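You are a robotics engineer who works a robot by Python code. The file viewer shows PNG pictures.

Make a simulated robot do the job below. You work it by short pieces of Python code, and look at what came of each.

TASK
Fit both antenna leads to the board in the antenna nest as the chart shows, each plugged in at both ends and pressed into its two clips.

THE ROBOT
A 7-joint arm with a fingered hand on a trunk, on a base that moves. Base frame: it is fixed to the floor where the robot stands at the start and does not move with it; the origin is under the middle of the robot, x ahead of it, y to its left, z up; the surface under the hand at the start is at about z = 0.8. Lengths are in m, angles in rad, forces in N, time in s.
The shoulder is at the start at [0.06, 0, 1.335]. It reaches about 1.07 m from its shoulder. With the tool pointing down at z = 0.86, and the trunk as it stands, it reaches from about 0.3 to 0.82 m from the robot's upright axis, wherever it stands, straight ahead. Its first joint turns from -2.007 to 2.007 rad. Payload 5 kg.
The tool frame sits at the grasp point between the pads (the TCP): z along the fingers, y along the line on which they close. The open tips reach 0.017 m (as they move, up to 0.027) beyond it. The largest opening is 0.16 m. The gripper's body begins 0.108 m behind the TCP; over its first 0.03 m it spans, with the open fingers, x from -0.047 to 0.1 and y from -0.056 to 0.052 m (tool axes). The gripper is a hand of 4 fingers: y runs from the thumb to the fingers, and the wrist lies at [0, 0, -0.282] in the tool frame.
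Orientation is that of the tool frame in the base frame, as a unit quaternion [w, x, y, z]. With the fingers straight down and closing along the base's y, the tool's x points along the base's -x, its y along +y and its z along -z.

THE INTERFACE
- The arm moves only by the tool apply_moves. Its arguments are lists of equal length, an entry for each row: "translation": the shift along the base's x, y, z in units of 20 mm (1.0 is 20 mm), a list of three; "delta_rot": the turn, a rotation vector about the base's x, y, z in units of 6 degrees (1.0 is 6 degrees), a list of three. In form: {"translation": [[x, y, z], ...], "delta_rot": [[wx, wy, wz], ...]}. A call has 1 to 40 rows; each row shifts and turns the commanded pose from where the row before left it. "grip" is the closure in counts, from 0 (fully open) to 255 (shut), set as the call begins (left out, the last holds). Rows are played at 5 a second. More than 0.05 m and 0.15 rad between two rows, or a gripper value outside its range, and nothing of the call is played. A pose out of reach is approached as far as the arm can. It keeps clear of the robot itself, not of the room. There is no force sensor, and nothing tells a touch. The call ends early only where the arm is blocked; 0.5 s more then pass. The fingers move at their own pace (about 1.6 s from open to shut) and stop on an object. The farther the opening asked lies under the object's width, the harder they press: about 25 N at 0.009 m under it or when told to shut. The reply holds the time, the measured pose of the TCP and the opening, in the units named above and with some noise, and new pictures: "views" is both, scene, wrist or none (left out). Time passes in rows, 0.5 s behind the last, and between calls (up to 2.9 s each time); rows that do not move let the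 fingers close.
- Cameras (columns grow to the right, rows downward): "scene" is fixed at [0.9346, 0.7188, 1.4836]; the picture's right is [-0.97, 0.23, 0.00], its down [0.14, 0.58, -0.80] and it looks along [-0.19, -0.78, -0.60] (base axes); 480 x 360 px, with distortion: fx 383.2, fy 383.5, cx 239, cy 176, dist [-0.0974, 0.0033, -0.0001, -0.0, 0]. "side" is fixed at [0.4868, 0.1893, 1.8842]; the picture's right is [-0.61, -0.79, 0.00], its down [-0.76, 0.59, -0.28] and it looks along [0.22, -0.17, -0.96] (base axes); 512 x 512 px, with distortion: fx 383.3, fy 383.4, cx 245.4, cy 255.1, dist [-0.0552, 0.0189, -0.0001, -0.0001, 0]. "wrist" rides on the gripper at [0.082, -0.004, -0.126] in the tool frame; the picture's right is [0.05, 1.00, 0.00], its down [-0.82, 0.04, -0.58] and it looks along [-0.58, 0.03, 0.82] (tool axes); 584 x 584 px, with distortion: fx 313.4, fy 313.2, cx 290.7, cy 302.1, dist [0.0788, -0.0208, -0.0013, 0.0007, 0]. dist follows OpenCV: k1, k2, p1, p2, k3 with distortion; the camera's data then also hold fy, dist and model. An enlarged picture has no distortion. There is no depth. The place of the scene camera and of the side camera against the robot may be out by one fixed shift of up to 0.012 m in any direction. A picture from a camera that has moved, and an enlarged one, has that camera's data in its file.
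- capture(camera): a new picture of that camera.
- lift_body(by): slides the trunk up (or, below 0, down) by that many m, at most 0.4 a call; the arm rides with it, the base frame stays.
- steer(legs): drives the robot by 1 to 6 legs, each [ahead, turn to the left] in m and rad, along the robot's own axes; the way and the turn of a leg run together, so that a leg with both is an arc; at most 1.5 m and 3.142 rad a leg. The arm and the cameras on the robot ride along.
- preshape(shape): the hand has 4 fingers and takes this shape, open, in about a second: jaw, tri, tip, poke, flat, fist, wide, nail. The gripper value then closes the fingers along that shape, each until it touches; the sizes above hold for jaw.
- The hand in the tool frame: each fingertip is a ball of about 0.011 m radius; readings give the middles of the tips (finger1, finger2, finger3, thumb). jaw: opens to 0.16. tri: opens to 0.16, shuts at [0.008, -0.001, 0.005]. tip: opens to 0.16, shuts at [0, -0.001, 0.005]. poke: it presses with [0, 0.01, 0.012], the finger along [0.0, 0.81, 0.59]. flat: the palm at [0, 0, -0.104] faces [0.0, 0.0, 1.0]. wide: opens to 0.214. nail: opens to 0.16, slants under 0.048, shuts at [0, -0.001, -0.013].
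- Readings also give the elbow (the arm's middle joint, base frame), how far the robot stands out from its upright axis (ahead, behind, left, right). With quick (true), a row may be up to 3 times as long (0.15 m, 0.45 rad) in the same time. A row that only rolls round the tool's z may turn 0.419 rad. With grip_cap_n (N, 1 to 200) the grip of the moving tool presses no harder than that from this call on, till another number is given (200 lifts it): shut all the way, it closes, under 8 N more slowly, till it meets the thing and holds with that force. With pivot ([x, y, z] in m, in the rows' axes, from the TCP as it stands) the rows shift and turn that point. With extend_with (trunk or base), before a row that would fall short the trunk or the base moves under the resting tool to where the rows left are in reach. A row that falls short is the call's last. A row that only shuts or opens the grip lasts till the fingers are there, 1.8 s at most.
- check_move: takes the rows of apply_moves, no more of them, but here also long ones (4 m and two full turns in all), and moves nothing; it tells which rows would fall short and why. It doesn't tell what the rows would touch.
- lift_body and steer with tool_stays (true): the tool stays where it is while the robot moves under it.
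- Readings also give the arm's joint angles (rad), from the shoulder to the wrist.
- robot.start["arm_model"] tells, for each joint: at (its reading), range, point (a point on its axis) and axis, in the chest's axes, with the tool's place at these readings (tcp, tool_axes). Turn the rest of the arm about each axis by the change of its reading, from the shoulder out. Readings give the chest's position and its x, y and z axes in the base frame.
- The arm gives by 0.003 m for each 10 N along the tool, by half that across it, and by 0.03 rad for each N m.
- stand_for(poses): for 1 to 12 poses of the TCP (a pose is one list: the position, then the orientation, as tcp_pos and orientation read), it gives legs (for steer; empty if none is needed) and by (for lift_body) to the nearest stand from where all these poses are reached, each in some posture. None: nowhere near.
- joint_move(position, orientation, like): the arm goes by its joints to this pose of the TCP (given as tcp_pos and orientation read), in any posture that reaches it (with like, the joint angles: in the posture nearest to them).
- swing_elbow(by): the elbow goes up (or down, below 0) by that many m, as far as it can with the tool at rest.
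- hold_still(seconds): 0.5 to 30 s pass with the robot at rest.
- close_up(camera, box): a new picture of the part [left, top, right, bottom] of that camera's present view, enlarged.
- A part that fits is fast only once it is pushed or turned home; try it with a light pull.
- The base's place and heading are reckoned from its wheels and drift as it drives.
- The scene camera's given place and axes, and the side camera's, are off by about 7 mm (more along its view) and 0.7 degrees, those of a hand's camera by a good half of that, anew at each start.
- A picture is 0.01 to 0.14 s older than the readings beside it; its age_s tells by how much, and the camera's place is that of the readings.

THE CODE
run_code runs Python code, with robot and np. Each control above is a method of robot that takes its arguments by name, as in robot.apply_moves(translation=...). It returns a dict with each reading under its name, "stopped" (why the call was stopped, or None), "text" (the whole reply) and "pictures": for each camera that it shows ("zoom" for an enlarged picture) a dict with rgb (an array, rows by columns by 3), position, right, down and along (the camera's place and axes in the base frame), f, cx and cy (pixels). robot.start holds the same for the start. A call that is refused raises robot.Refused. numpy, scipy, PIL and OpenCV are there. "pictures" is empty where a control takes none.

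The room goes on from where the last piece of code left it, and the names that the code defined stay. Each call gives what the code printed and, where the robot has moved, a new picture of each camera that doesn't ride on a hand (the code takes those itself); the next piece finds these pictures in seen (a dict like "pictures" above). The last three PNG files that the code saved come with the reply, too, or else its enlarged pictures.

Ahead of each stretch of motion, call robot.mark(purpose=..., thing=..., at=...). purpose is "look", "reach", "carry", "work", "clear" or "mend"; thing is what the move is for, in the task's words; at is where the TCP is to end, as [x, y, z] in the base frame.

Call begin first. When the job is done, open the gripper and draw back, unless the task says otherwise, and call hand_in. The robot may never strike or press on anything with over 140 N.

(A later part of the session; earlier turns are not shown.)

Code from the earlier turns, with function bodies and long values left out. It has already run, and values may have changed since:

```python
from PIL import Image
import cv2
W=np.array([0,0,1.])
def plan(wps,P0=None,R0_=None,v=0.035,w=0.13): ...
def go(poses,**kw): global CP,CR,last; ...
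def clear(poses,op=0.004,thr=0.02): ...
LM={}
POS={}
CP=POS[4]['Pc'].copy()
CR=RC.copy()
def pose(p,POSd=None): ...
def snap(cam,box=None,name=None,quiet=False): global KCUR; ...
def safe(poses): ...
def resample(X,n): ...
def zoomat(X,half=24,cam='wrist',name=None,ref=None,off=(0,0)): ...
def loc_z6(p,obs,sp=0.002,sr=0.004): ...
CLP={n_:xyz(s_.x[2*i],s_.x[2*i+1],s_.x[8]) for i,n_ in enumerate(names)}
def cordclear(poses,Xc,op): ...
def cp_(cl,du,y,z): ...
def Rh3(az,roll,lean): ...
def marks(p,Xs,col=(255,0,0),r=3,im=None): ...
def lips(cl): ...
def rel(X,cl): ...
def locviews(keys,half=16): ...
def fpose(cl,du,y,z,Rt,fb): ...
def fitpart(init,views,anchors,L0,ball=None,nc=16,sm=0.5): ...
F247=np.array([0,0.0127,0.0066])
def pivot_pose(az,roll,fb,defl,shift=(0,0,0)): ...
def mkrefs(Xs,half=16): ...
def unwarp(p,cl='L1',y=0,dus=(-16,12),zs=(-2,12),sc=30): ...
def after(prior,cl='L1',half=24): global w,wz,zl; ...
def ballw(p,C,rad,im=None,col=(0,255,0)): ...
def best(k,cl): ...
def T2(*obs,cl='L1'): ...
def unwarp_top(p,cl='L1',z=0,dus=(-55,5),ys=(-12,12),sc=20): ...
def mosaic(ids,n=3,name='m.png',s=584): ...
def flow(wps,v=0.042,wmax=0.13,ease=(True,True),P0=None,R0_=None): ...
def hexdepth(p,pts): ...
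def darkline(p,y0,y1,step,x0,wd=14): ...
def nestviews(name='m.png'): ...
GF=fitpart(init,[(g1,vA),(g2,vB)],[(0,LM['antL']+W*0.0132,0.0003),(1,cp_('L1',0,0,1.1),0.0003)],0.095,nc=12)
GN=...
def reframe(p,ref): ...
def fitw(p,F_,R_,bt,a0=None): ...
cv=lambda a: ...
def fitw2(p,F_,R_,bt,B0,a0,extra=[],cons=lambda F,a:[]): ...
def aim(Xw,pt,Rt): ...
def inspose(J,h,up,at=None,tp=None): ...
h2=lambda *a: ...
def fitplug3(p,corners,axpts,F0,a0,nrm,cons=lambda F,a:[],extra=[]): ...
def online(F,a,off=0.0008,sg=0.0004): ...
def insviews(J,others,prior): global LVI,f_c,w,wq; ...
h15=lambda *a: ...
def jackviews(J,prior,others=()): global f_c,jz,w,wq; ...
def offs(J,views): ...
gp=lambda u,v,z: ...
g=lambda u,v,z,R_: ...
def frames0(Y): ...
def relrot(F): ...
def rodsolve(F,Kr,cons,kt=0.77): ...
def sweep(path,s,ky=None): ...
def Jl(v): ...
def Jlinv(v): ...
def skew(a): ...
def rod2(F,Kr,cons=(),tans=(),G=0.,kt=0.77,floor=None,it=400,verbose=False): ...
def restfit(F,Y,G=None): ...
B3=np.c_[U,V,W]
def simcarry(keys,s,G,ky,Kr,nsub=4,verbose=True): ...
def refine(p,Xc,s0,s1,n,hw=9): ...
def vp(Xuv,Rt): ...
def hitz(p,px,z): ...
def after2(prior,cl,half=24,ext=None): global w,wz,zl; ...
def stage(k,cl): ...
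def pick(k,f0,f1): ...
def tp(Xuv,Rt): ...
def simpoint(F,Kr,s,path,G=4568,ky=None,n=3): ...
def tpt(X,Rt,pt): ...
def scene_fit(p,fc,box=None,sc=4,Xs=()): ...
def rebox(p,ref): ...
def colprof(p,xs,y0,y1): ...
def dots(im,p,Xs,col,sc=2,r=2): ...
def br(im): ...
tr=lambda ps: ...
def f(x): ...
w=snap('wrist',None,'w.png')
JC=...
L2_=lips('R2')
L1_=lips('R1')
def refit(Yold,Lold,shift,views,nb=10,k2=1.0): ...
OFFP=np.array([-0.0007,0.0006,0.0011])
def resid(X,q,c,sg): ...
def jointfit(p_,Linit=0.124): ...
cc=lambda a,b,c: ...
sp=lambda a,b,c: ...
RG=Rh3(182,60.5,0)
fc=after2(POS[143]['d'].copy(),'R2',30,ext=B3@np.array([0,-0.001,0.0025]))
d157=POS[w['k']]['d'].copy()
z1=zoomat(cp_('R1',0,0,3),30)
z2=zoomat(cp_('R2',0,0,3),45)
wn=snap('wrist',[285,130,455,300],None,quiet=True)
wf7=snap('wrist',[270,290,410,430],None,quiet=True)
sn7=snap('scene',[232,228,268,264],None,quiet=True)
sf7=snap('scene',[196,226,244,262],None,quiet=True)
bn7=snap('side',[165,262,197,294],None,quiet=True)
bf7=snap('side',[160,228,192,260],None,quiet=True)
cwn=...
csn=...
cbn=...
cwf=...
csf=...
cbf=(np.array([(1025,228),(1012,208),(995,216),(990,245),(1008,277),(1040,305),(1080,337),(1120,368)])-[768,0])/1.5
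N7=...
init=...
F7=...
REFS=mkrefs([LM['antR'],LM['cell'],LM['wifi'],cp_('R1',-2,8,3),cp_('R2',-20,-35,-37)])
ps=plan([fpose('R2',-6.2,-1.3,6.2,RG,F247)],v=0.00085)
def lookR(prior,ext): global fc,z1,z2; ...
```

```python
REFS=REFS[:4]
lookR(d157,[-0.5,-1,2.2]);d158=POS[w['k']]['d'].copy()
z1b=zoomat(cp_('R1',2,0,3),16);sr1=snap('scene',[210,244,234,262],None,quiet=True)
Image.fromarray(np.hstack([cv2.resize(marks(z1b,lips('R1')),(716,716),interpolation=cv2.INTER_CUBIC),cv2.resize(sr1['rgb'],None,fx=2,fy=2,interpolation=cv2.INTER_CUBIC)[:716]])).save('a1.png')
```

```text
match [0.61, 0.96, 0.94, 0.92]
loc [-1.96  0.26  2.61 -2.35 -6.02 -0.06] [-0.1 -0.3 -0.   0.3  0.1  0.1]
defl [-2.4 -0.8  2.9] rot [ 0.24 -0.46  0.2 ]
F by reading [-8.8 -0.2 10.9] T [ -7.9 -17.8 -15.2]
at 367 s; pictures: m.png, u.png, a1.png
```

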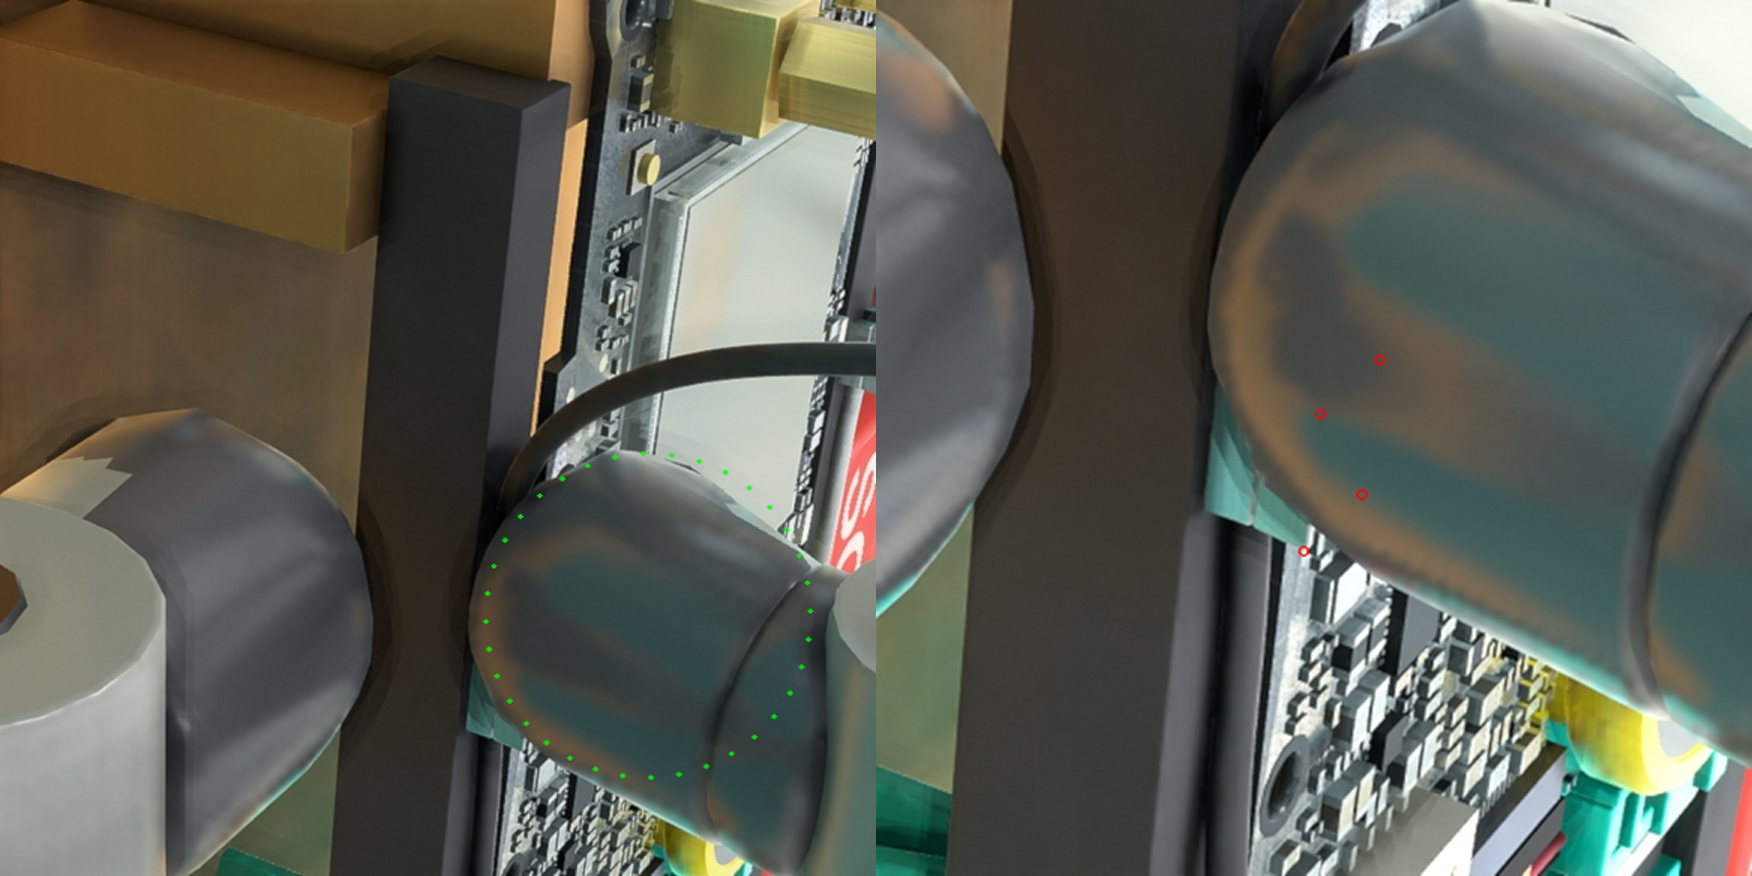

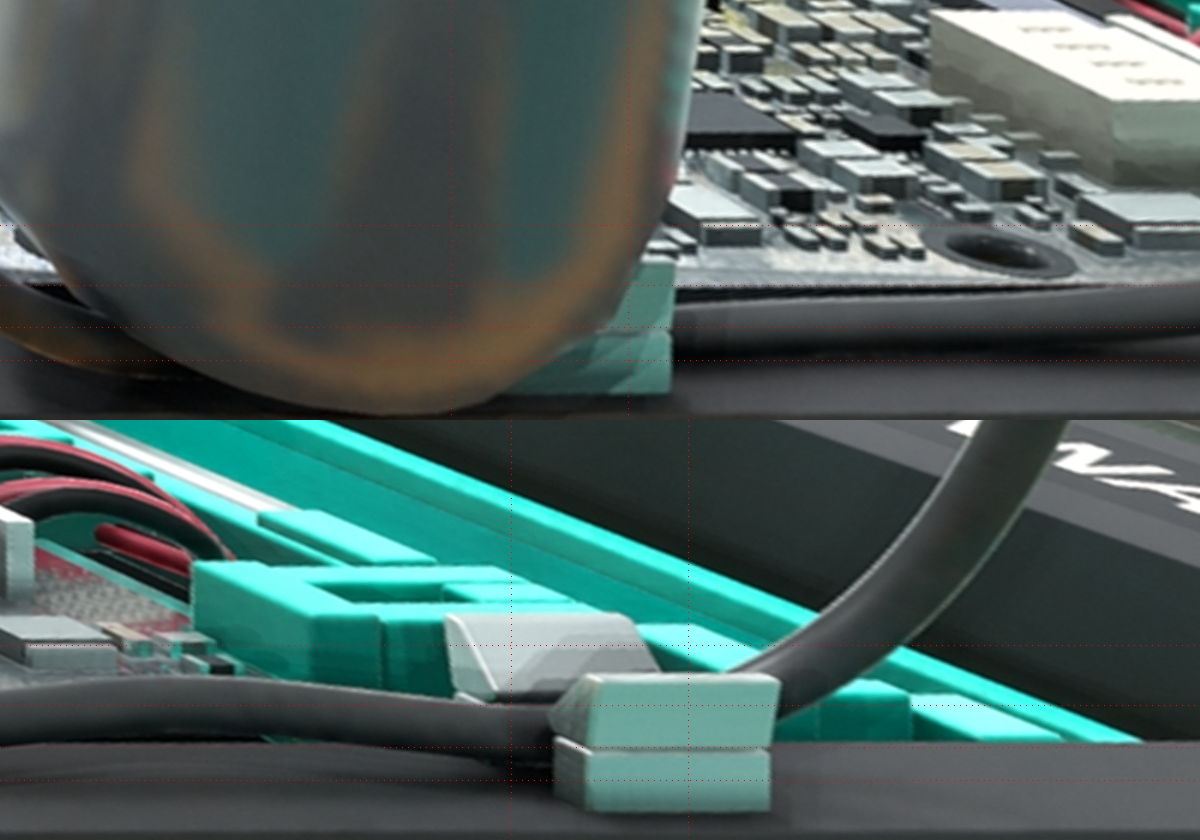

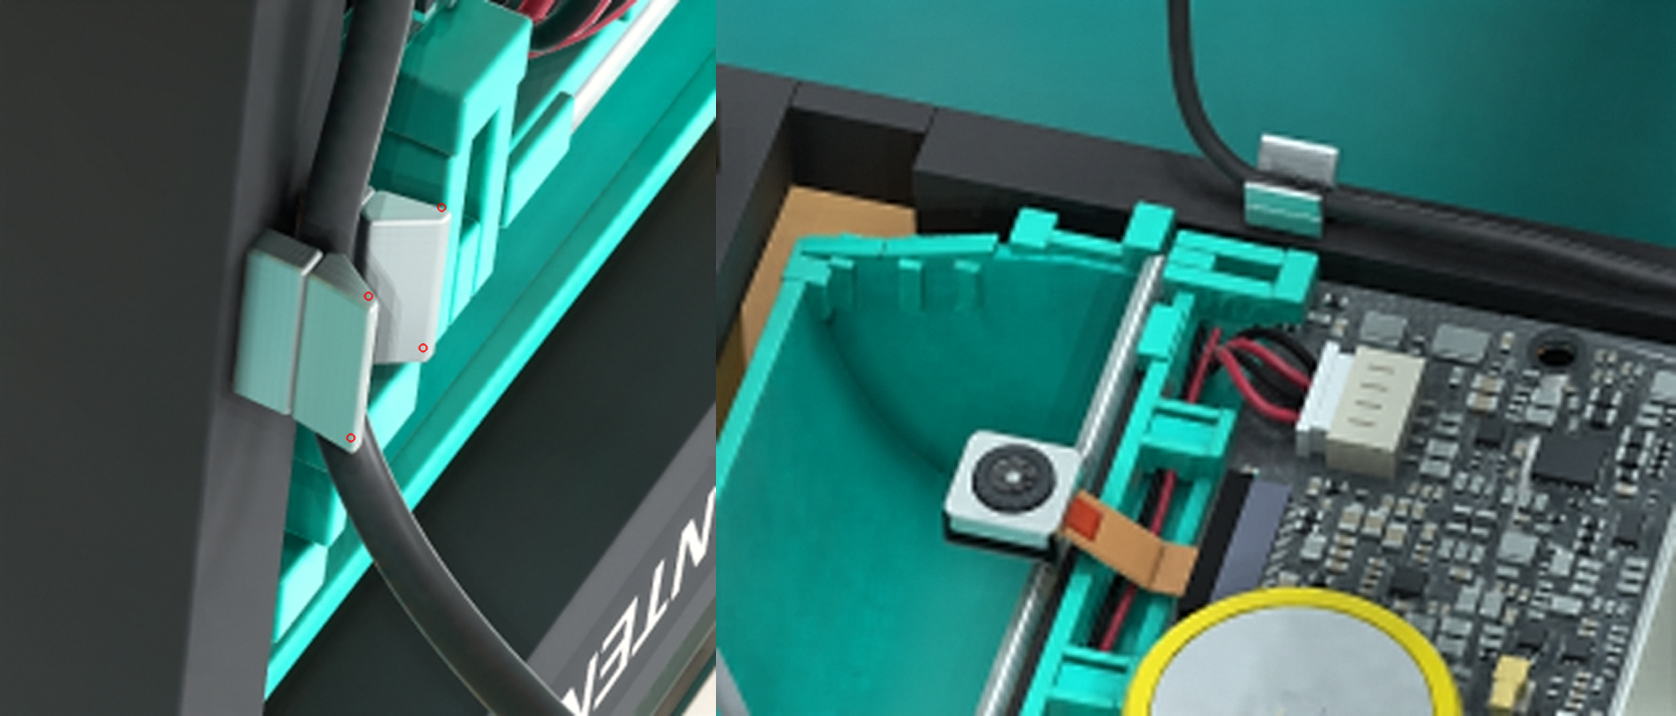

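```python
ps=[fpose('R2',a,-1.2,z,RG,F247) for a,z in [(-5.3,6.3),(-4.4,6.5),(-3.6,6.8),(-3.0,7.2)]]
robot.mark(purpose='work',thing='black lead in its near clip',at=[float(x) for x in ps[-1][0]])
go(ps)
lookR(d158,[-2.5,-1,2.5]);d159=POS[w['k']]['d'].copy()
```

```text
t 368.2 stopped None uv [ 0.0313 -0.0486  0.8472] err mm [-5.1  3.   3.1] deg [ 0.47 -0.37  0.88]
 open 0.0055 tips [[0.0303, 0.1253, -0.0146], [0.0004, 0.0122, 0.006], [-0.0304, 0.1238, -0.0153], [-0.0011, -0.0152, 0.0049]] q [0.517, 1.382, -0.14, 1.824, -1.269, -1.412, 0.314] elbow [ 0.04 -0.24  1.37]
pose 159 reading-chain [-5.1  3.   3.1] cam-chain [-6.6  3.8  3.4] [ 0.47 -0.37  0.88]
match [0.61, 0.96, 0.94, 0.92]
loc [-3.95  1.24  1.47 -1.77 -6.23  1.01] [-0.1  0.   0.2 -0.1 -0.  -0. ]
defl [-5.9 -0.8  1.7] rot [ 0.29 -0.45  0.37]
F by reading [-9.1 -1.5  9.3] T [ -8.2 -17.6 -15.5]
at 368 s; pictures: scene, side, m.png, u.png
```

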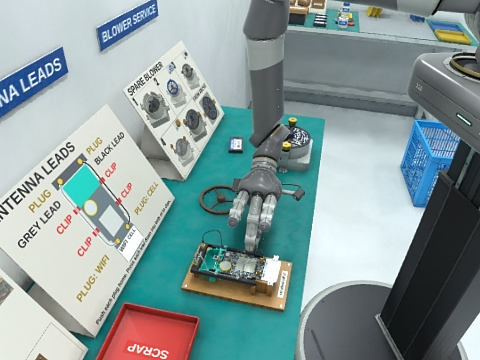

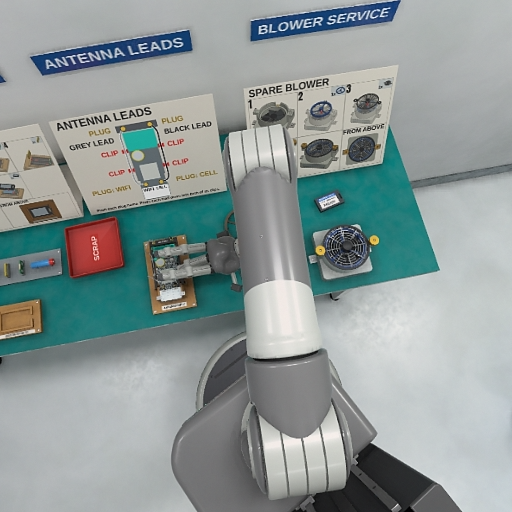

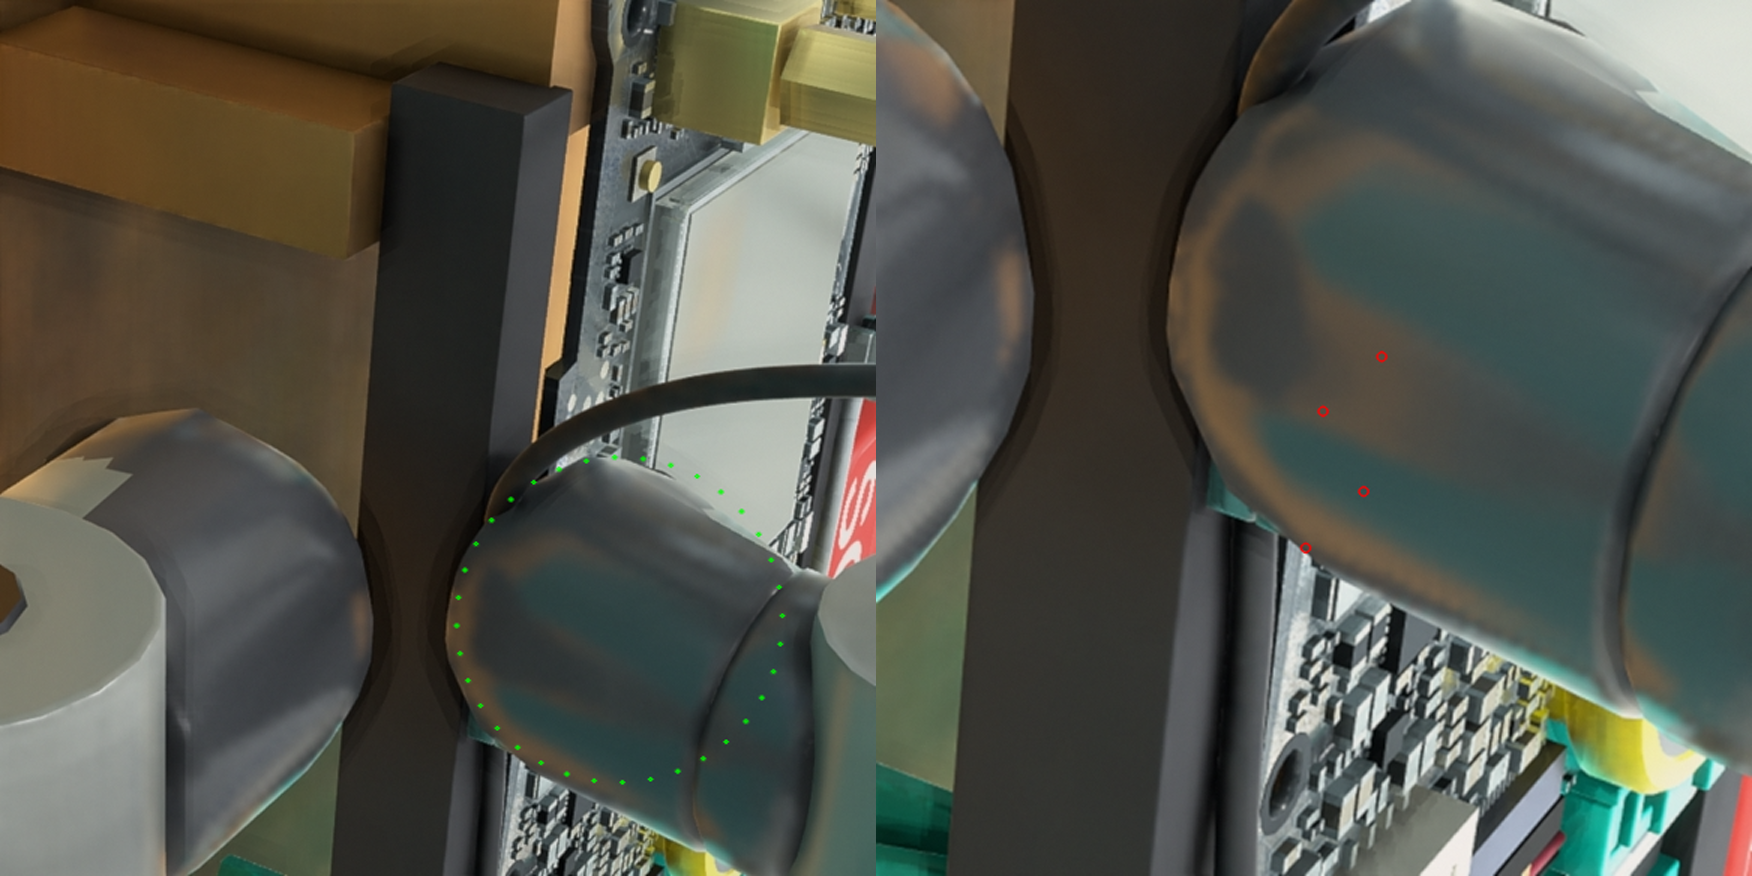

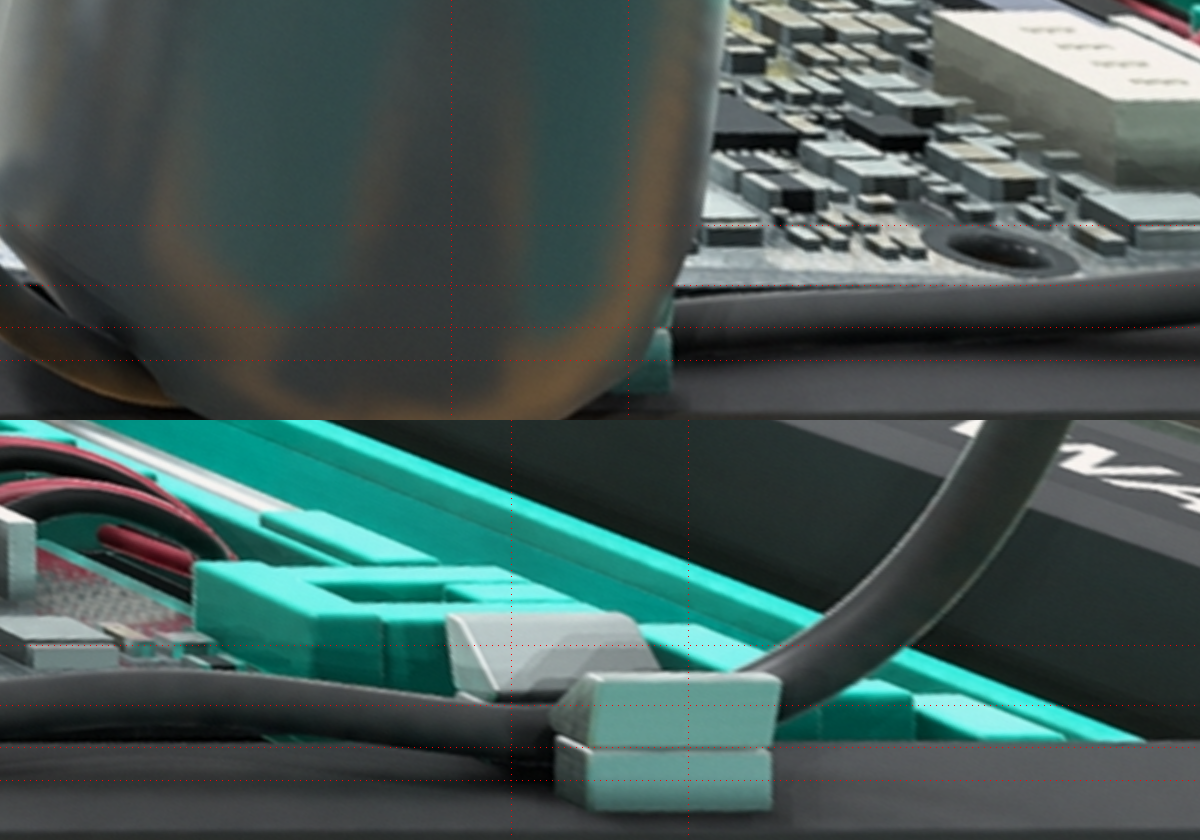

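```python
s2=[fpose('R2',a,y,z,RG,F247) for a,y,z in [(-4.8,-1.0,8),(-6,-0.8,9.3),(-6.2,-0.8,11),(-6,-1,13.5),(-5,-1.2,17)]]+[fpose('R2',-1,-1.5,22,Rh3(182,59,0),F247)]
s3=[fpose('R2',6,-2,27.5,Rh3(182,56,0),F247),fpose('R2',12,-3,32,Rh3(182,53,0),F247),fpose('R2',15,-4,35,Rh3(182,51,0),F247)]
safe(s2+s3);clear(tr(s2[3:]+s3),0.004,0.006)
for c in (N7[:250],F7,GN,GF): cordclear(tr(s3),c,0.004)
robot.mark(purpose='clear',thing='black lead in its near clip',at=[float(x) for x in s3[-1][0]])
go(s2+s3)
w=snap('wrist',None,'w.png');POS[w['k']]['d']=np.zeros(6);POS[w['k']]['d'][:3]=CP+OFFP-POS[w['k']]['P']
LV=locviews(['R1','R2','antR','cell','L2','wifi'],20)
nestviews('n.png')
```

```text
rows 9 net turn 9.5
clear {('nails', 'frame'): (0.0002, 0), ('nails', 'board'): (0.0017, 0), ('thtip', 'frame'): (-0.001, 0), ('ftip', 'frame'): (0.0008, 0), ('ftip', 'board'): (0.002, 0)}
cord clearance {'thtip': (0.0149, 0)}
cord clearance {}
cord clearance {}
cord clearance {}
t 370.4 stopped None uv [ 0.0526 -0.0544  0.8738] err mm [-3.1 -0.2 -0.2] deg [ 0.08 -0.19  0.33]
 open 0.0044 tips [[0.0303, 0.1253, -0.0146], [0.0005, 0.0132, 0.0062], [-0.0302, 0.1247, -0.0147], [-0.0006, -0.0165, 0.0044]] q [0.389, 1.215, -0.215, 1.932, -1.251, -1.288, 0.347] elbow [ 0.03 -0.19  1.43]
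pose 160 reading-chain [-3.1 -0.2 -0.2] cam-chain [-2.   1.  -0.1] [ 0.08 -0.19  0.33]
w.png wrist id 1180 f 313.4 c 290.7 302.1
at 370 s; pictures: scene, side, w.png, m.png, n.png
```

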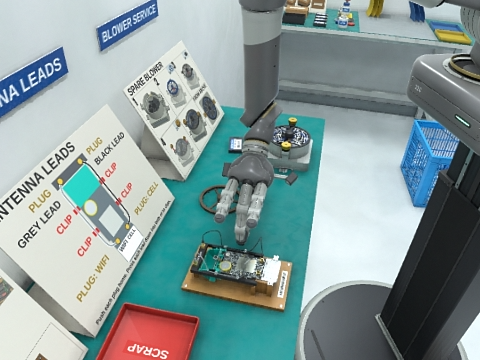

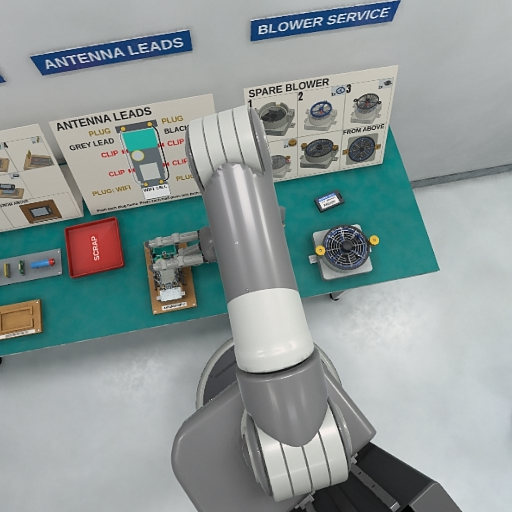

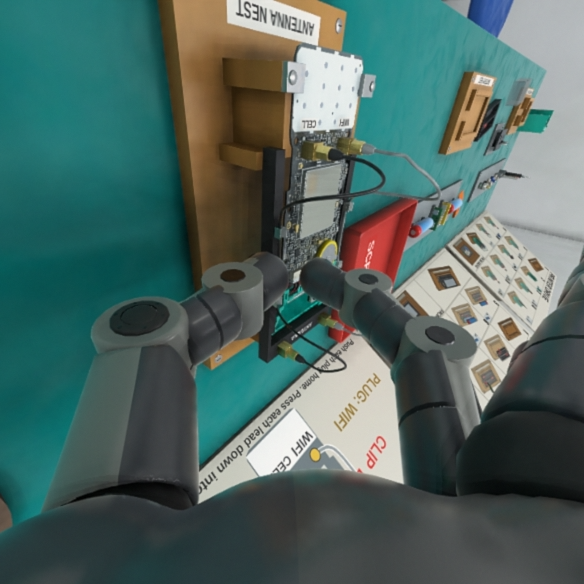

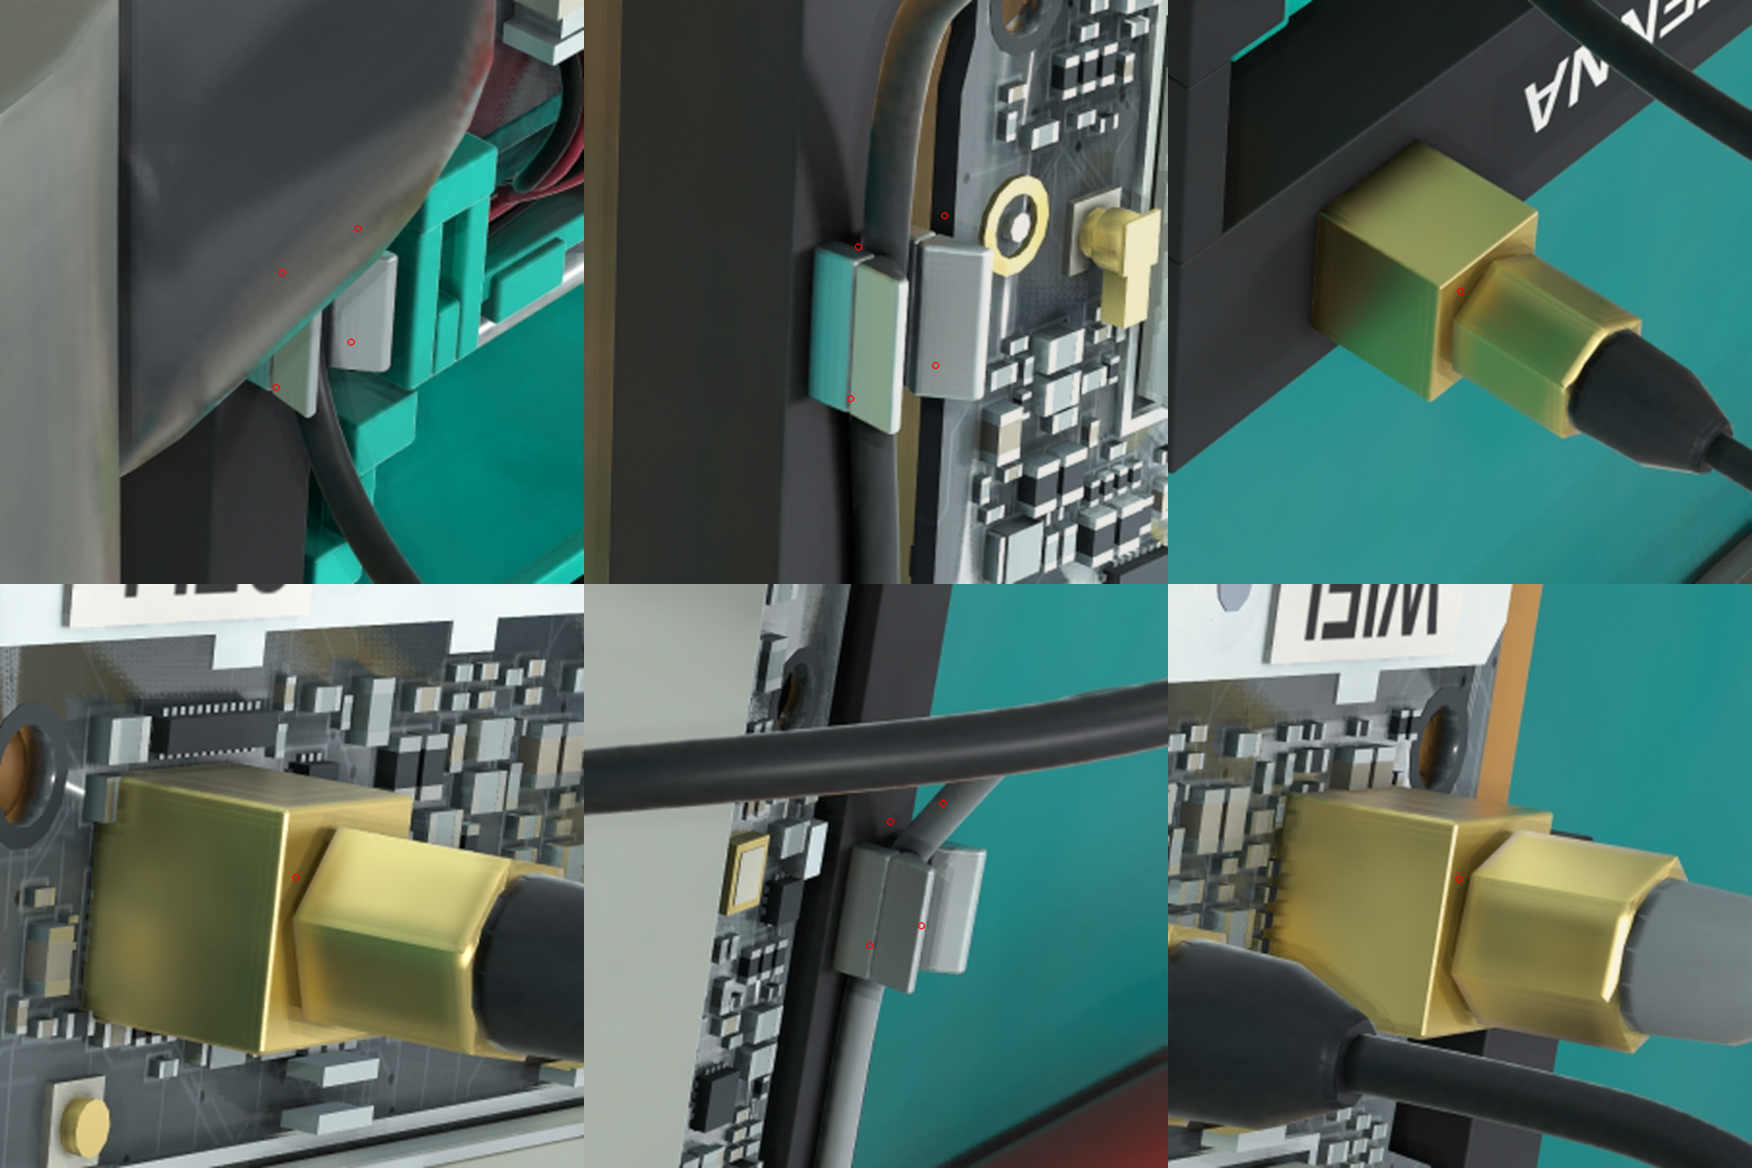

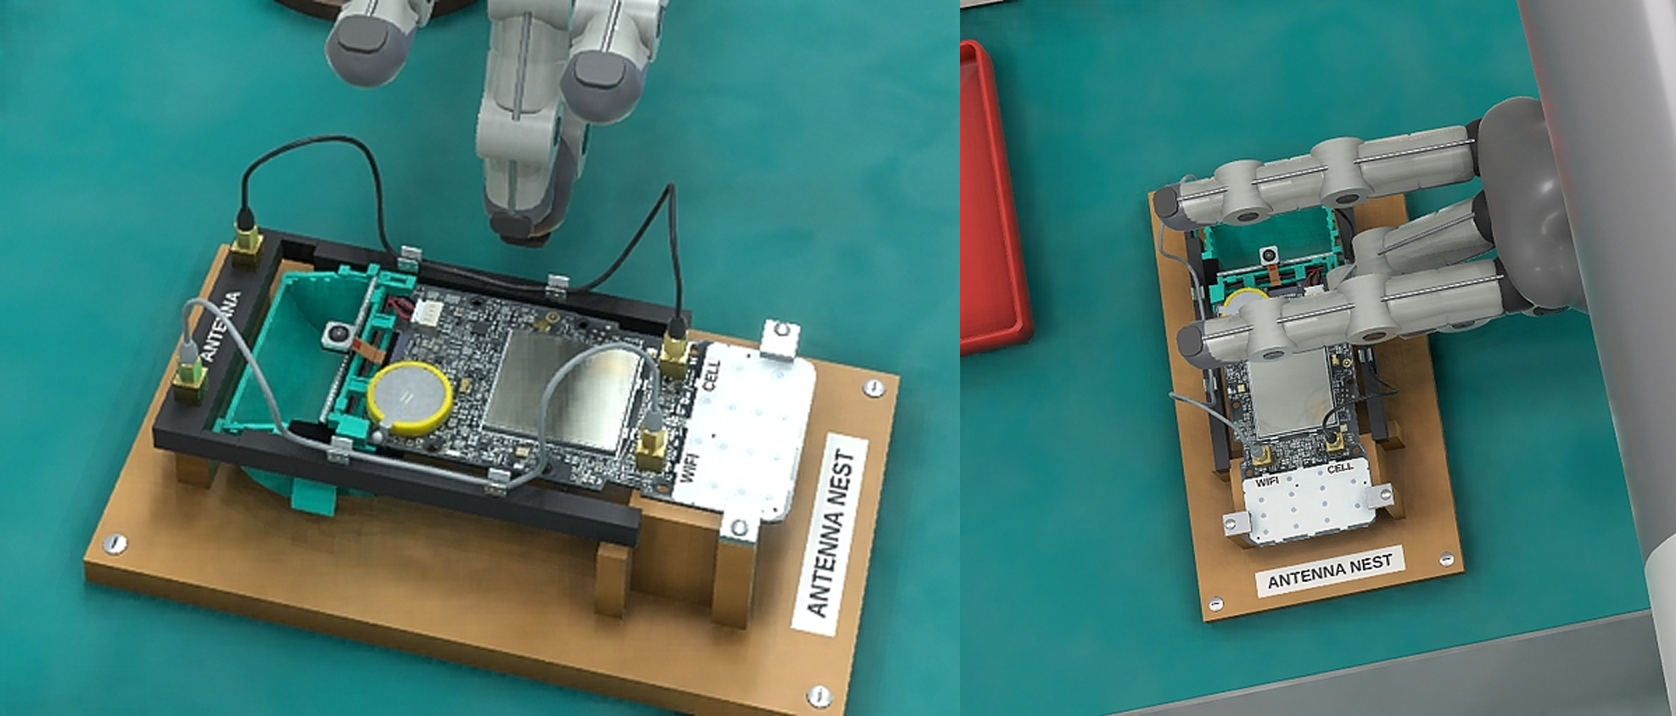

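```python
obs=[(L2_[0],(902-584,281),LV['R2'],4),(L2_[1],(894-584,430),LV['R2'],4),(L2_[2],(987-584,251),LV['R2'],4),(L2_[3],(979-584,397),LV['R2'],4),
(L1_[1],(311,414),LV['R1'],4),(L1_[2],(391,256),LV['R1'],4),(L1_[3],(385,370),LV['R1'],4),
(JC['a0'],(1441-1168,287),LV['antR'],4),(JC['a1'],(1430-1168,401),LV['antR'],4),(JC['a2'],(1537-1168,212),LV['antR'],4),(JC['c0'],(284,811-584),LV['cell'],4),(JC['c1'],(261,1052-584),LV['cell'],4)]
loc_z6(w,obs,sp=0.003,sr=0.004)
P,R=pose(w);print('OFFP now',P-CP)
z2=zoomat(cp_('R2',0,0,3),40);z1=zoomat(cp_('R1',0,0,3),30)
Image.fromarray(np.vstack([unwarp(z2,'R2',dus=(-18,22)),unwarp(z1,'R1',dus=(-20,20))])).save('u.png')
sr=snap('scene',[212,243,248,270],None,quiet=True);sl=snap('scene',[204,264,244,294],None,quiet=True)
Image.fromarray(np.hstack([cv2.resize(p['rgb'][:358],None,fx=1.8,fy=1.8,interpolation=cv2.INTER_CUBIC) for p in (sr,sl)])).save('a1.png')
```

```text
loc [-1.33 -0.06 -0.    2.4  -0.83  2.27] [-0.5  0.1 -0.6  0.5 -0.5 -0.2 -1.   0.4 -0.1 -0.3  0.3 -0.4 -0.1 -0.7 -0.3 -0.5  1.   0.4  0.3  0.4  1.3  0.4  0.2 -0.4]
OFFP now [-0.0024  0.0001 -0.0001]
at 370 s; pictures: u.png, a1.png
```

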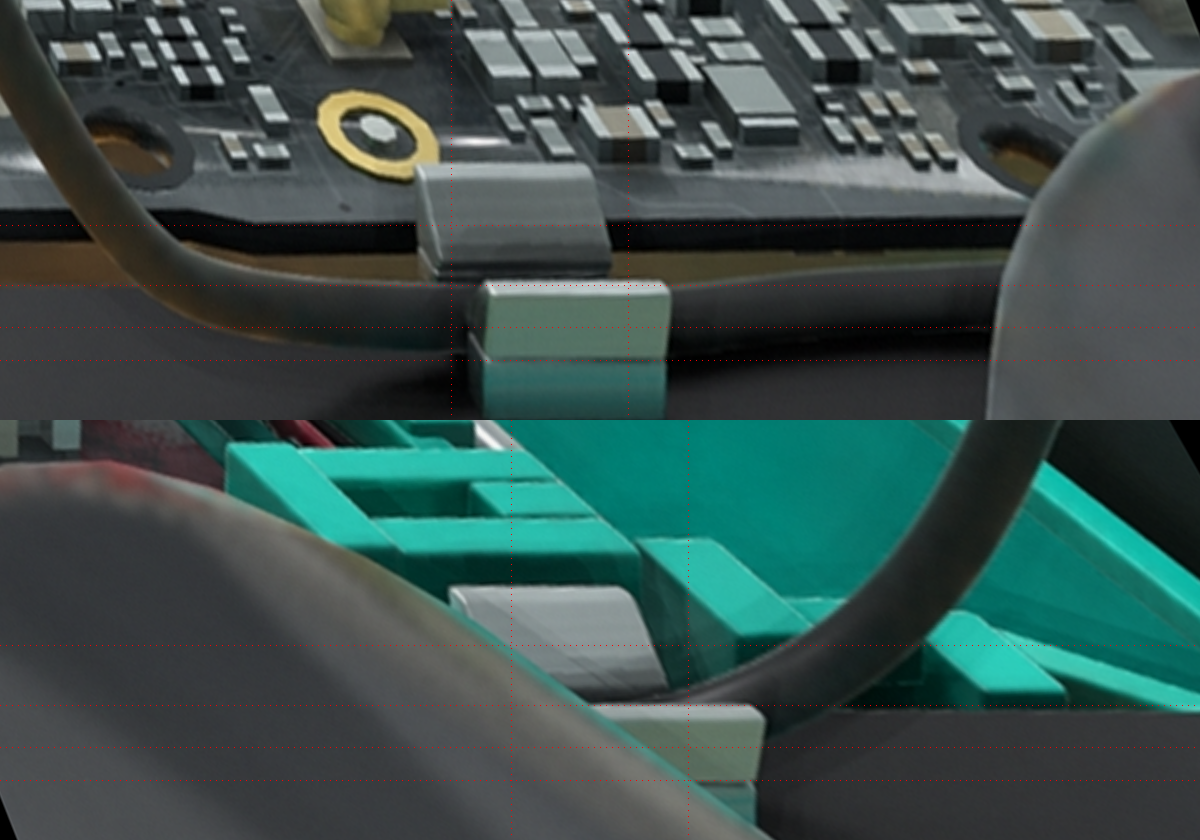

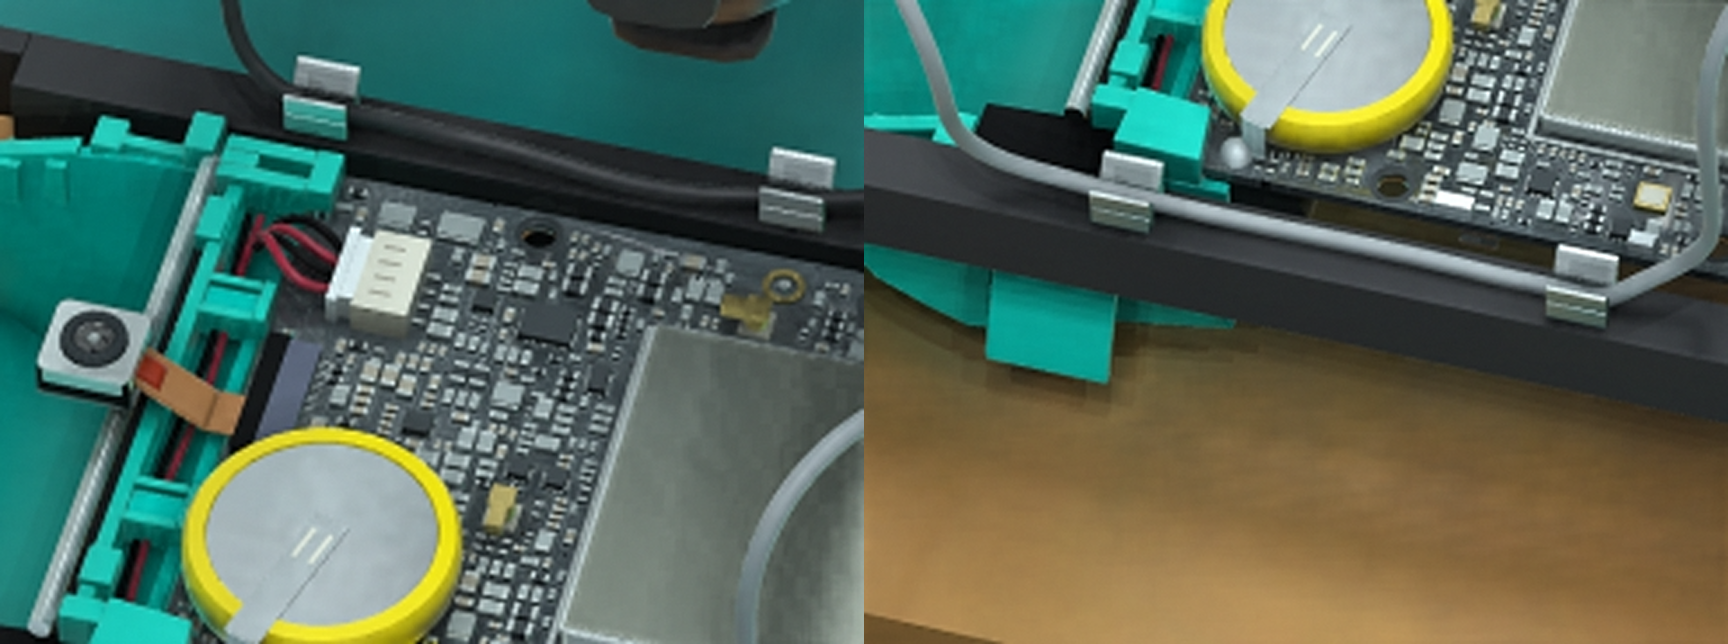

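```python
OFFP=np.array([-0.002,0.0002,0.0002])
wps=[tp((0.055,-0.066,0.900),Rh3(182,45,0))+(0.022,),tp((0.055,-0.082,0.945),Rh3(182,34,0))+(0.035,),tp((0.055,-0.095,1.01),Rh3(182,20,0))+(0.035,)]
ps=flow(wps,wmax=0.11)
safe(ps)
prev=[(CP,CR)]+ps
for i,p_ in enumerate(prev[:7]):
    op=min(0.16,0.005+0.1*(0.2*i+0.3));print(i,round(op,3),end=' ');clear(tr([p_]),op,0.012)
    cordclear(tr([p_]),N7,op);cordclear(tr([p_]),F7,op);cordclear(tr([p_]),GN,op);cordclear(tr([p_]),GF,op)
```

```text
flow 7 max step 0.028 0.103
rows 7 net turn 31.0
0 0.035 clear {}
cord clearance {}
cord clearance {}
cord clearance {}
cord clearance {}
1 0.055 clear {}
cord clearance {}
cord clearance {}
cord clearance {}
cord clearance {}
2 0.075 clear {}
cord clearance {}
cord clearance {}
cord clearance {}
cord clearance {}
3 0.095 clear {}
cord clearance {}
cord clearance {}
cord clearance {}
cord clearance {}
4 0.115 clear {}
cord clearance {}
cord clearance {}
cord clearance {}
cord clearance {}
5 0.135 clear {}
cord clearance {}
cord clearance {}
cord clearance {}
cord clearance {}
6 0.155 clear {}
cord clearance {}
cord clearance {}
cord clearance {}
cord clearance {}
at 370 s; pictures: scene, side
```

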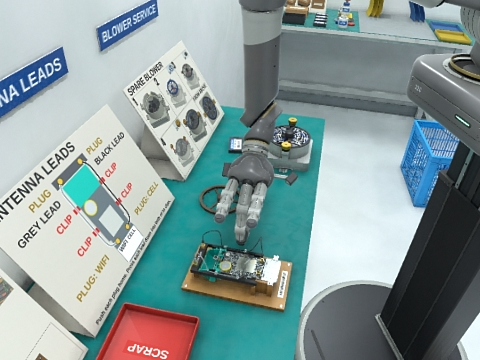

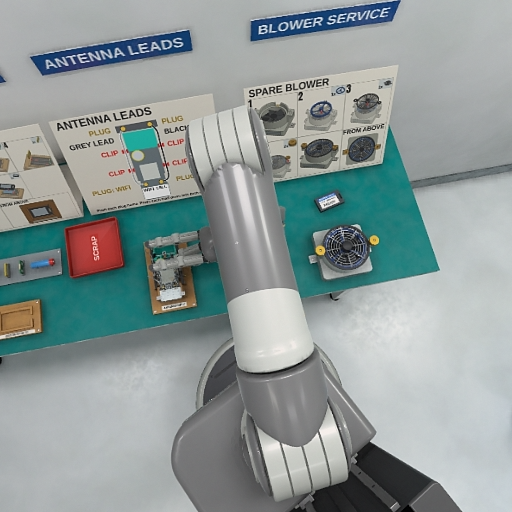

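```python
robot.mark(purpose='clear',thing='antenna leads and board',at=[float(x) for x in ps[-1][0]])
go(ps,grip=0,grip_cap_n=200)
w=snap('wrist',None,'w.png');POS[w['k']]['d']=np.zeros(6);POS[w['k']]['d'][:3]=CP+OFFP-POS[w['k']]['P']
ims=[]
for k in ['R1','R2','L1','L2','antR','cell','antL','wifi']:
    X=CLP[k]+W*0.003 if k in CLP else LM[k]+W*0.004
    z=zoomat(X,12 if k in CLP else 15);im=cv2.resize(z['rgb'],(438,438),interpolation=cv2.INTER_AREA);cv2.putText(im,k,(5,25),0,0.8,(255,255,0),2);ims.append(im)
Image.fromarray(np.vstack([np.hstack(ims[:4]),np.hstack(ims[4:])])).save('m.png')
nestviews('n.png')
```

```text
t 372.3 stopped None uv [ 0.0558 -0.0942  1.013 ] err mm [-0.9  0.5  3.2] deg [ 0.05 -0.27 -0.03]
 open 0.1599 tips [[0.0303, 0.1253, -0.0146], [-0.0001, 0.0912, 0.0062], [-0.0302, 0.1247, -0.0147], [0.0002, -0.0925, 0.0035]] q [-0.098, 0.682, -0.564, 2.225, -1.667, -0.86, 0.731] elbow [-0.11 -0.09  1.62]
pose 161 reading-chain [-0.9  0.5  3.2] cam-chain [-2.6  0.9  1.4] [ 0.05 -0.27 -0.03]
w.png wrist id 1193 f 313.4 c 290.7 302.1
at 372 s; pictures: scene, side, w.png, m.png, n.png
```

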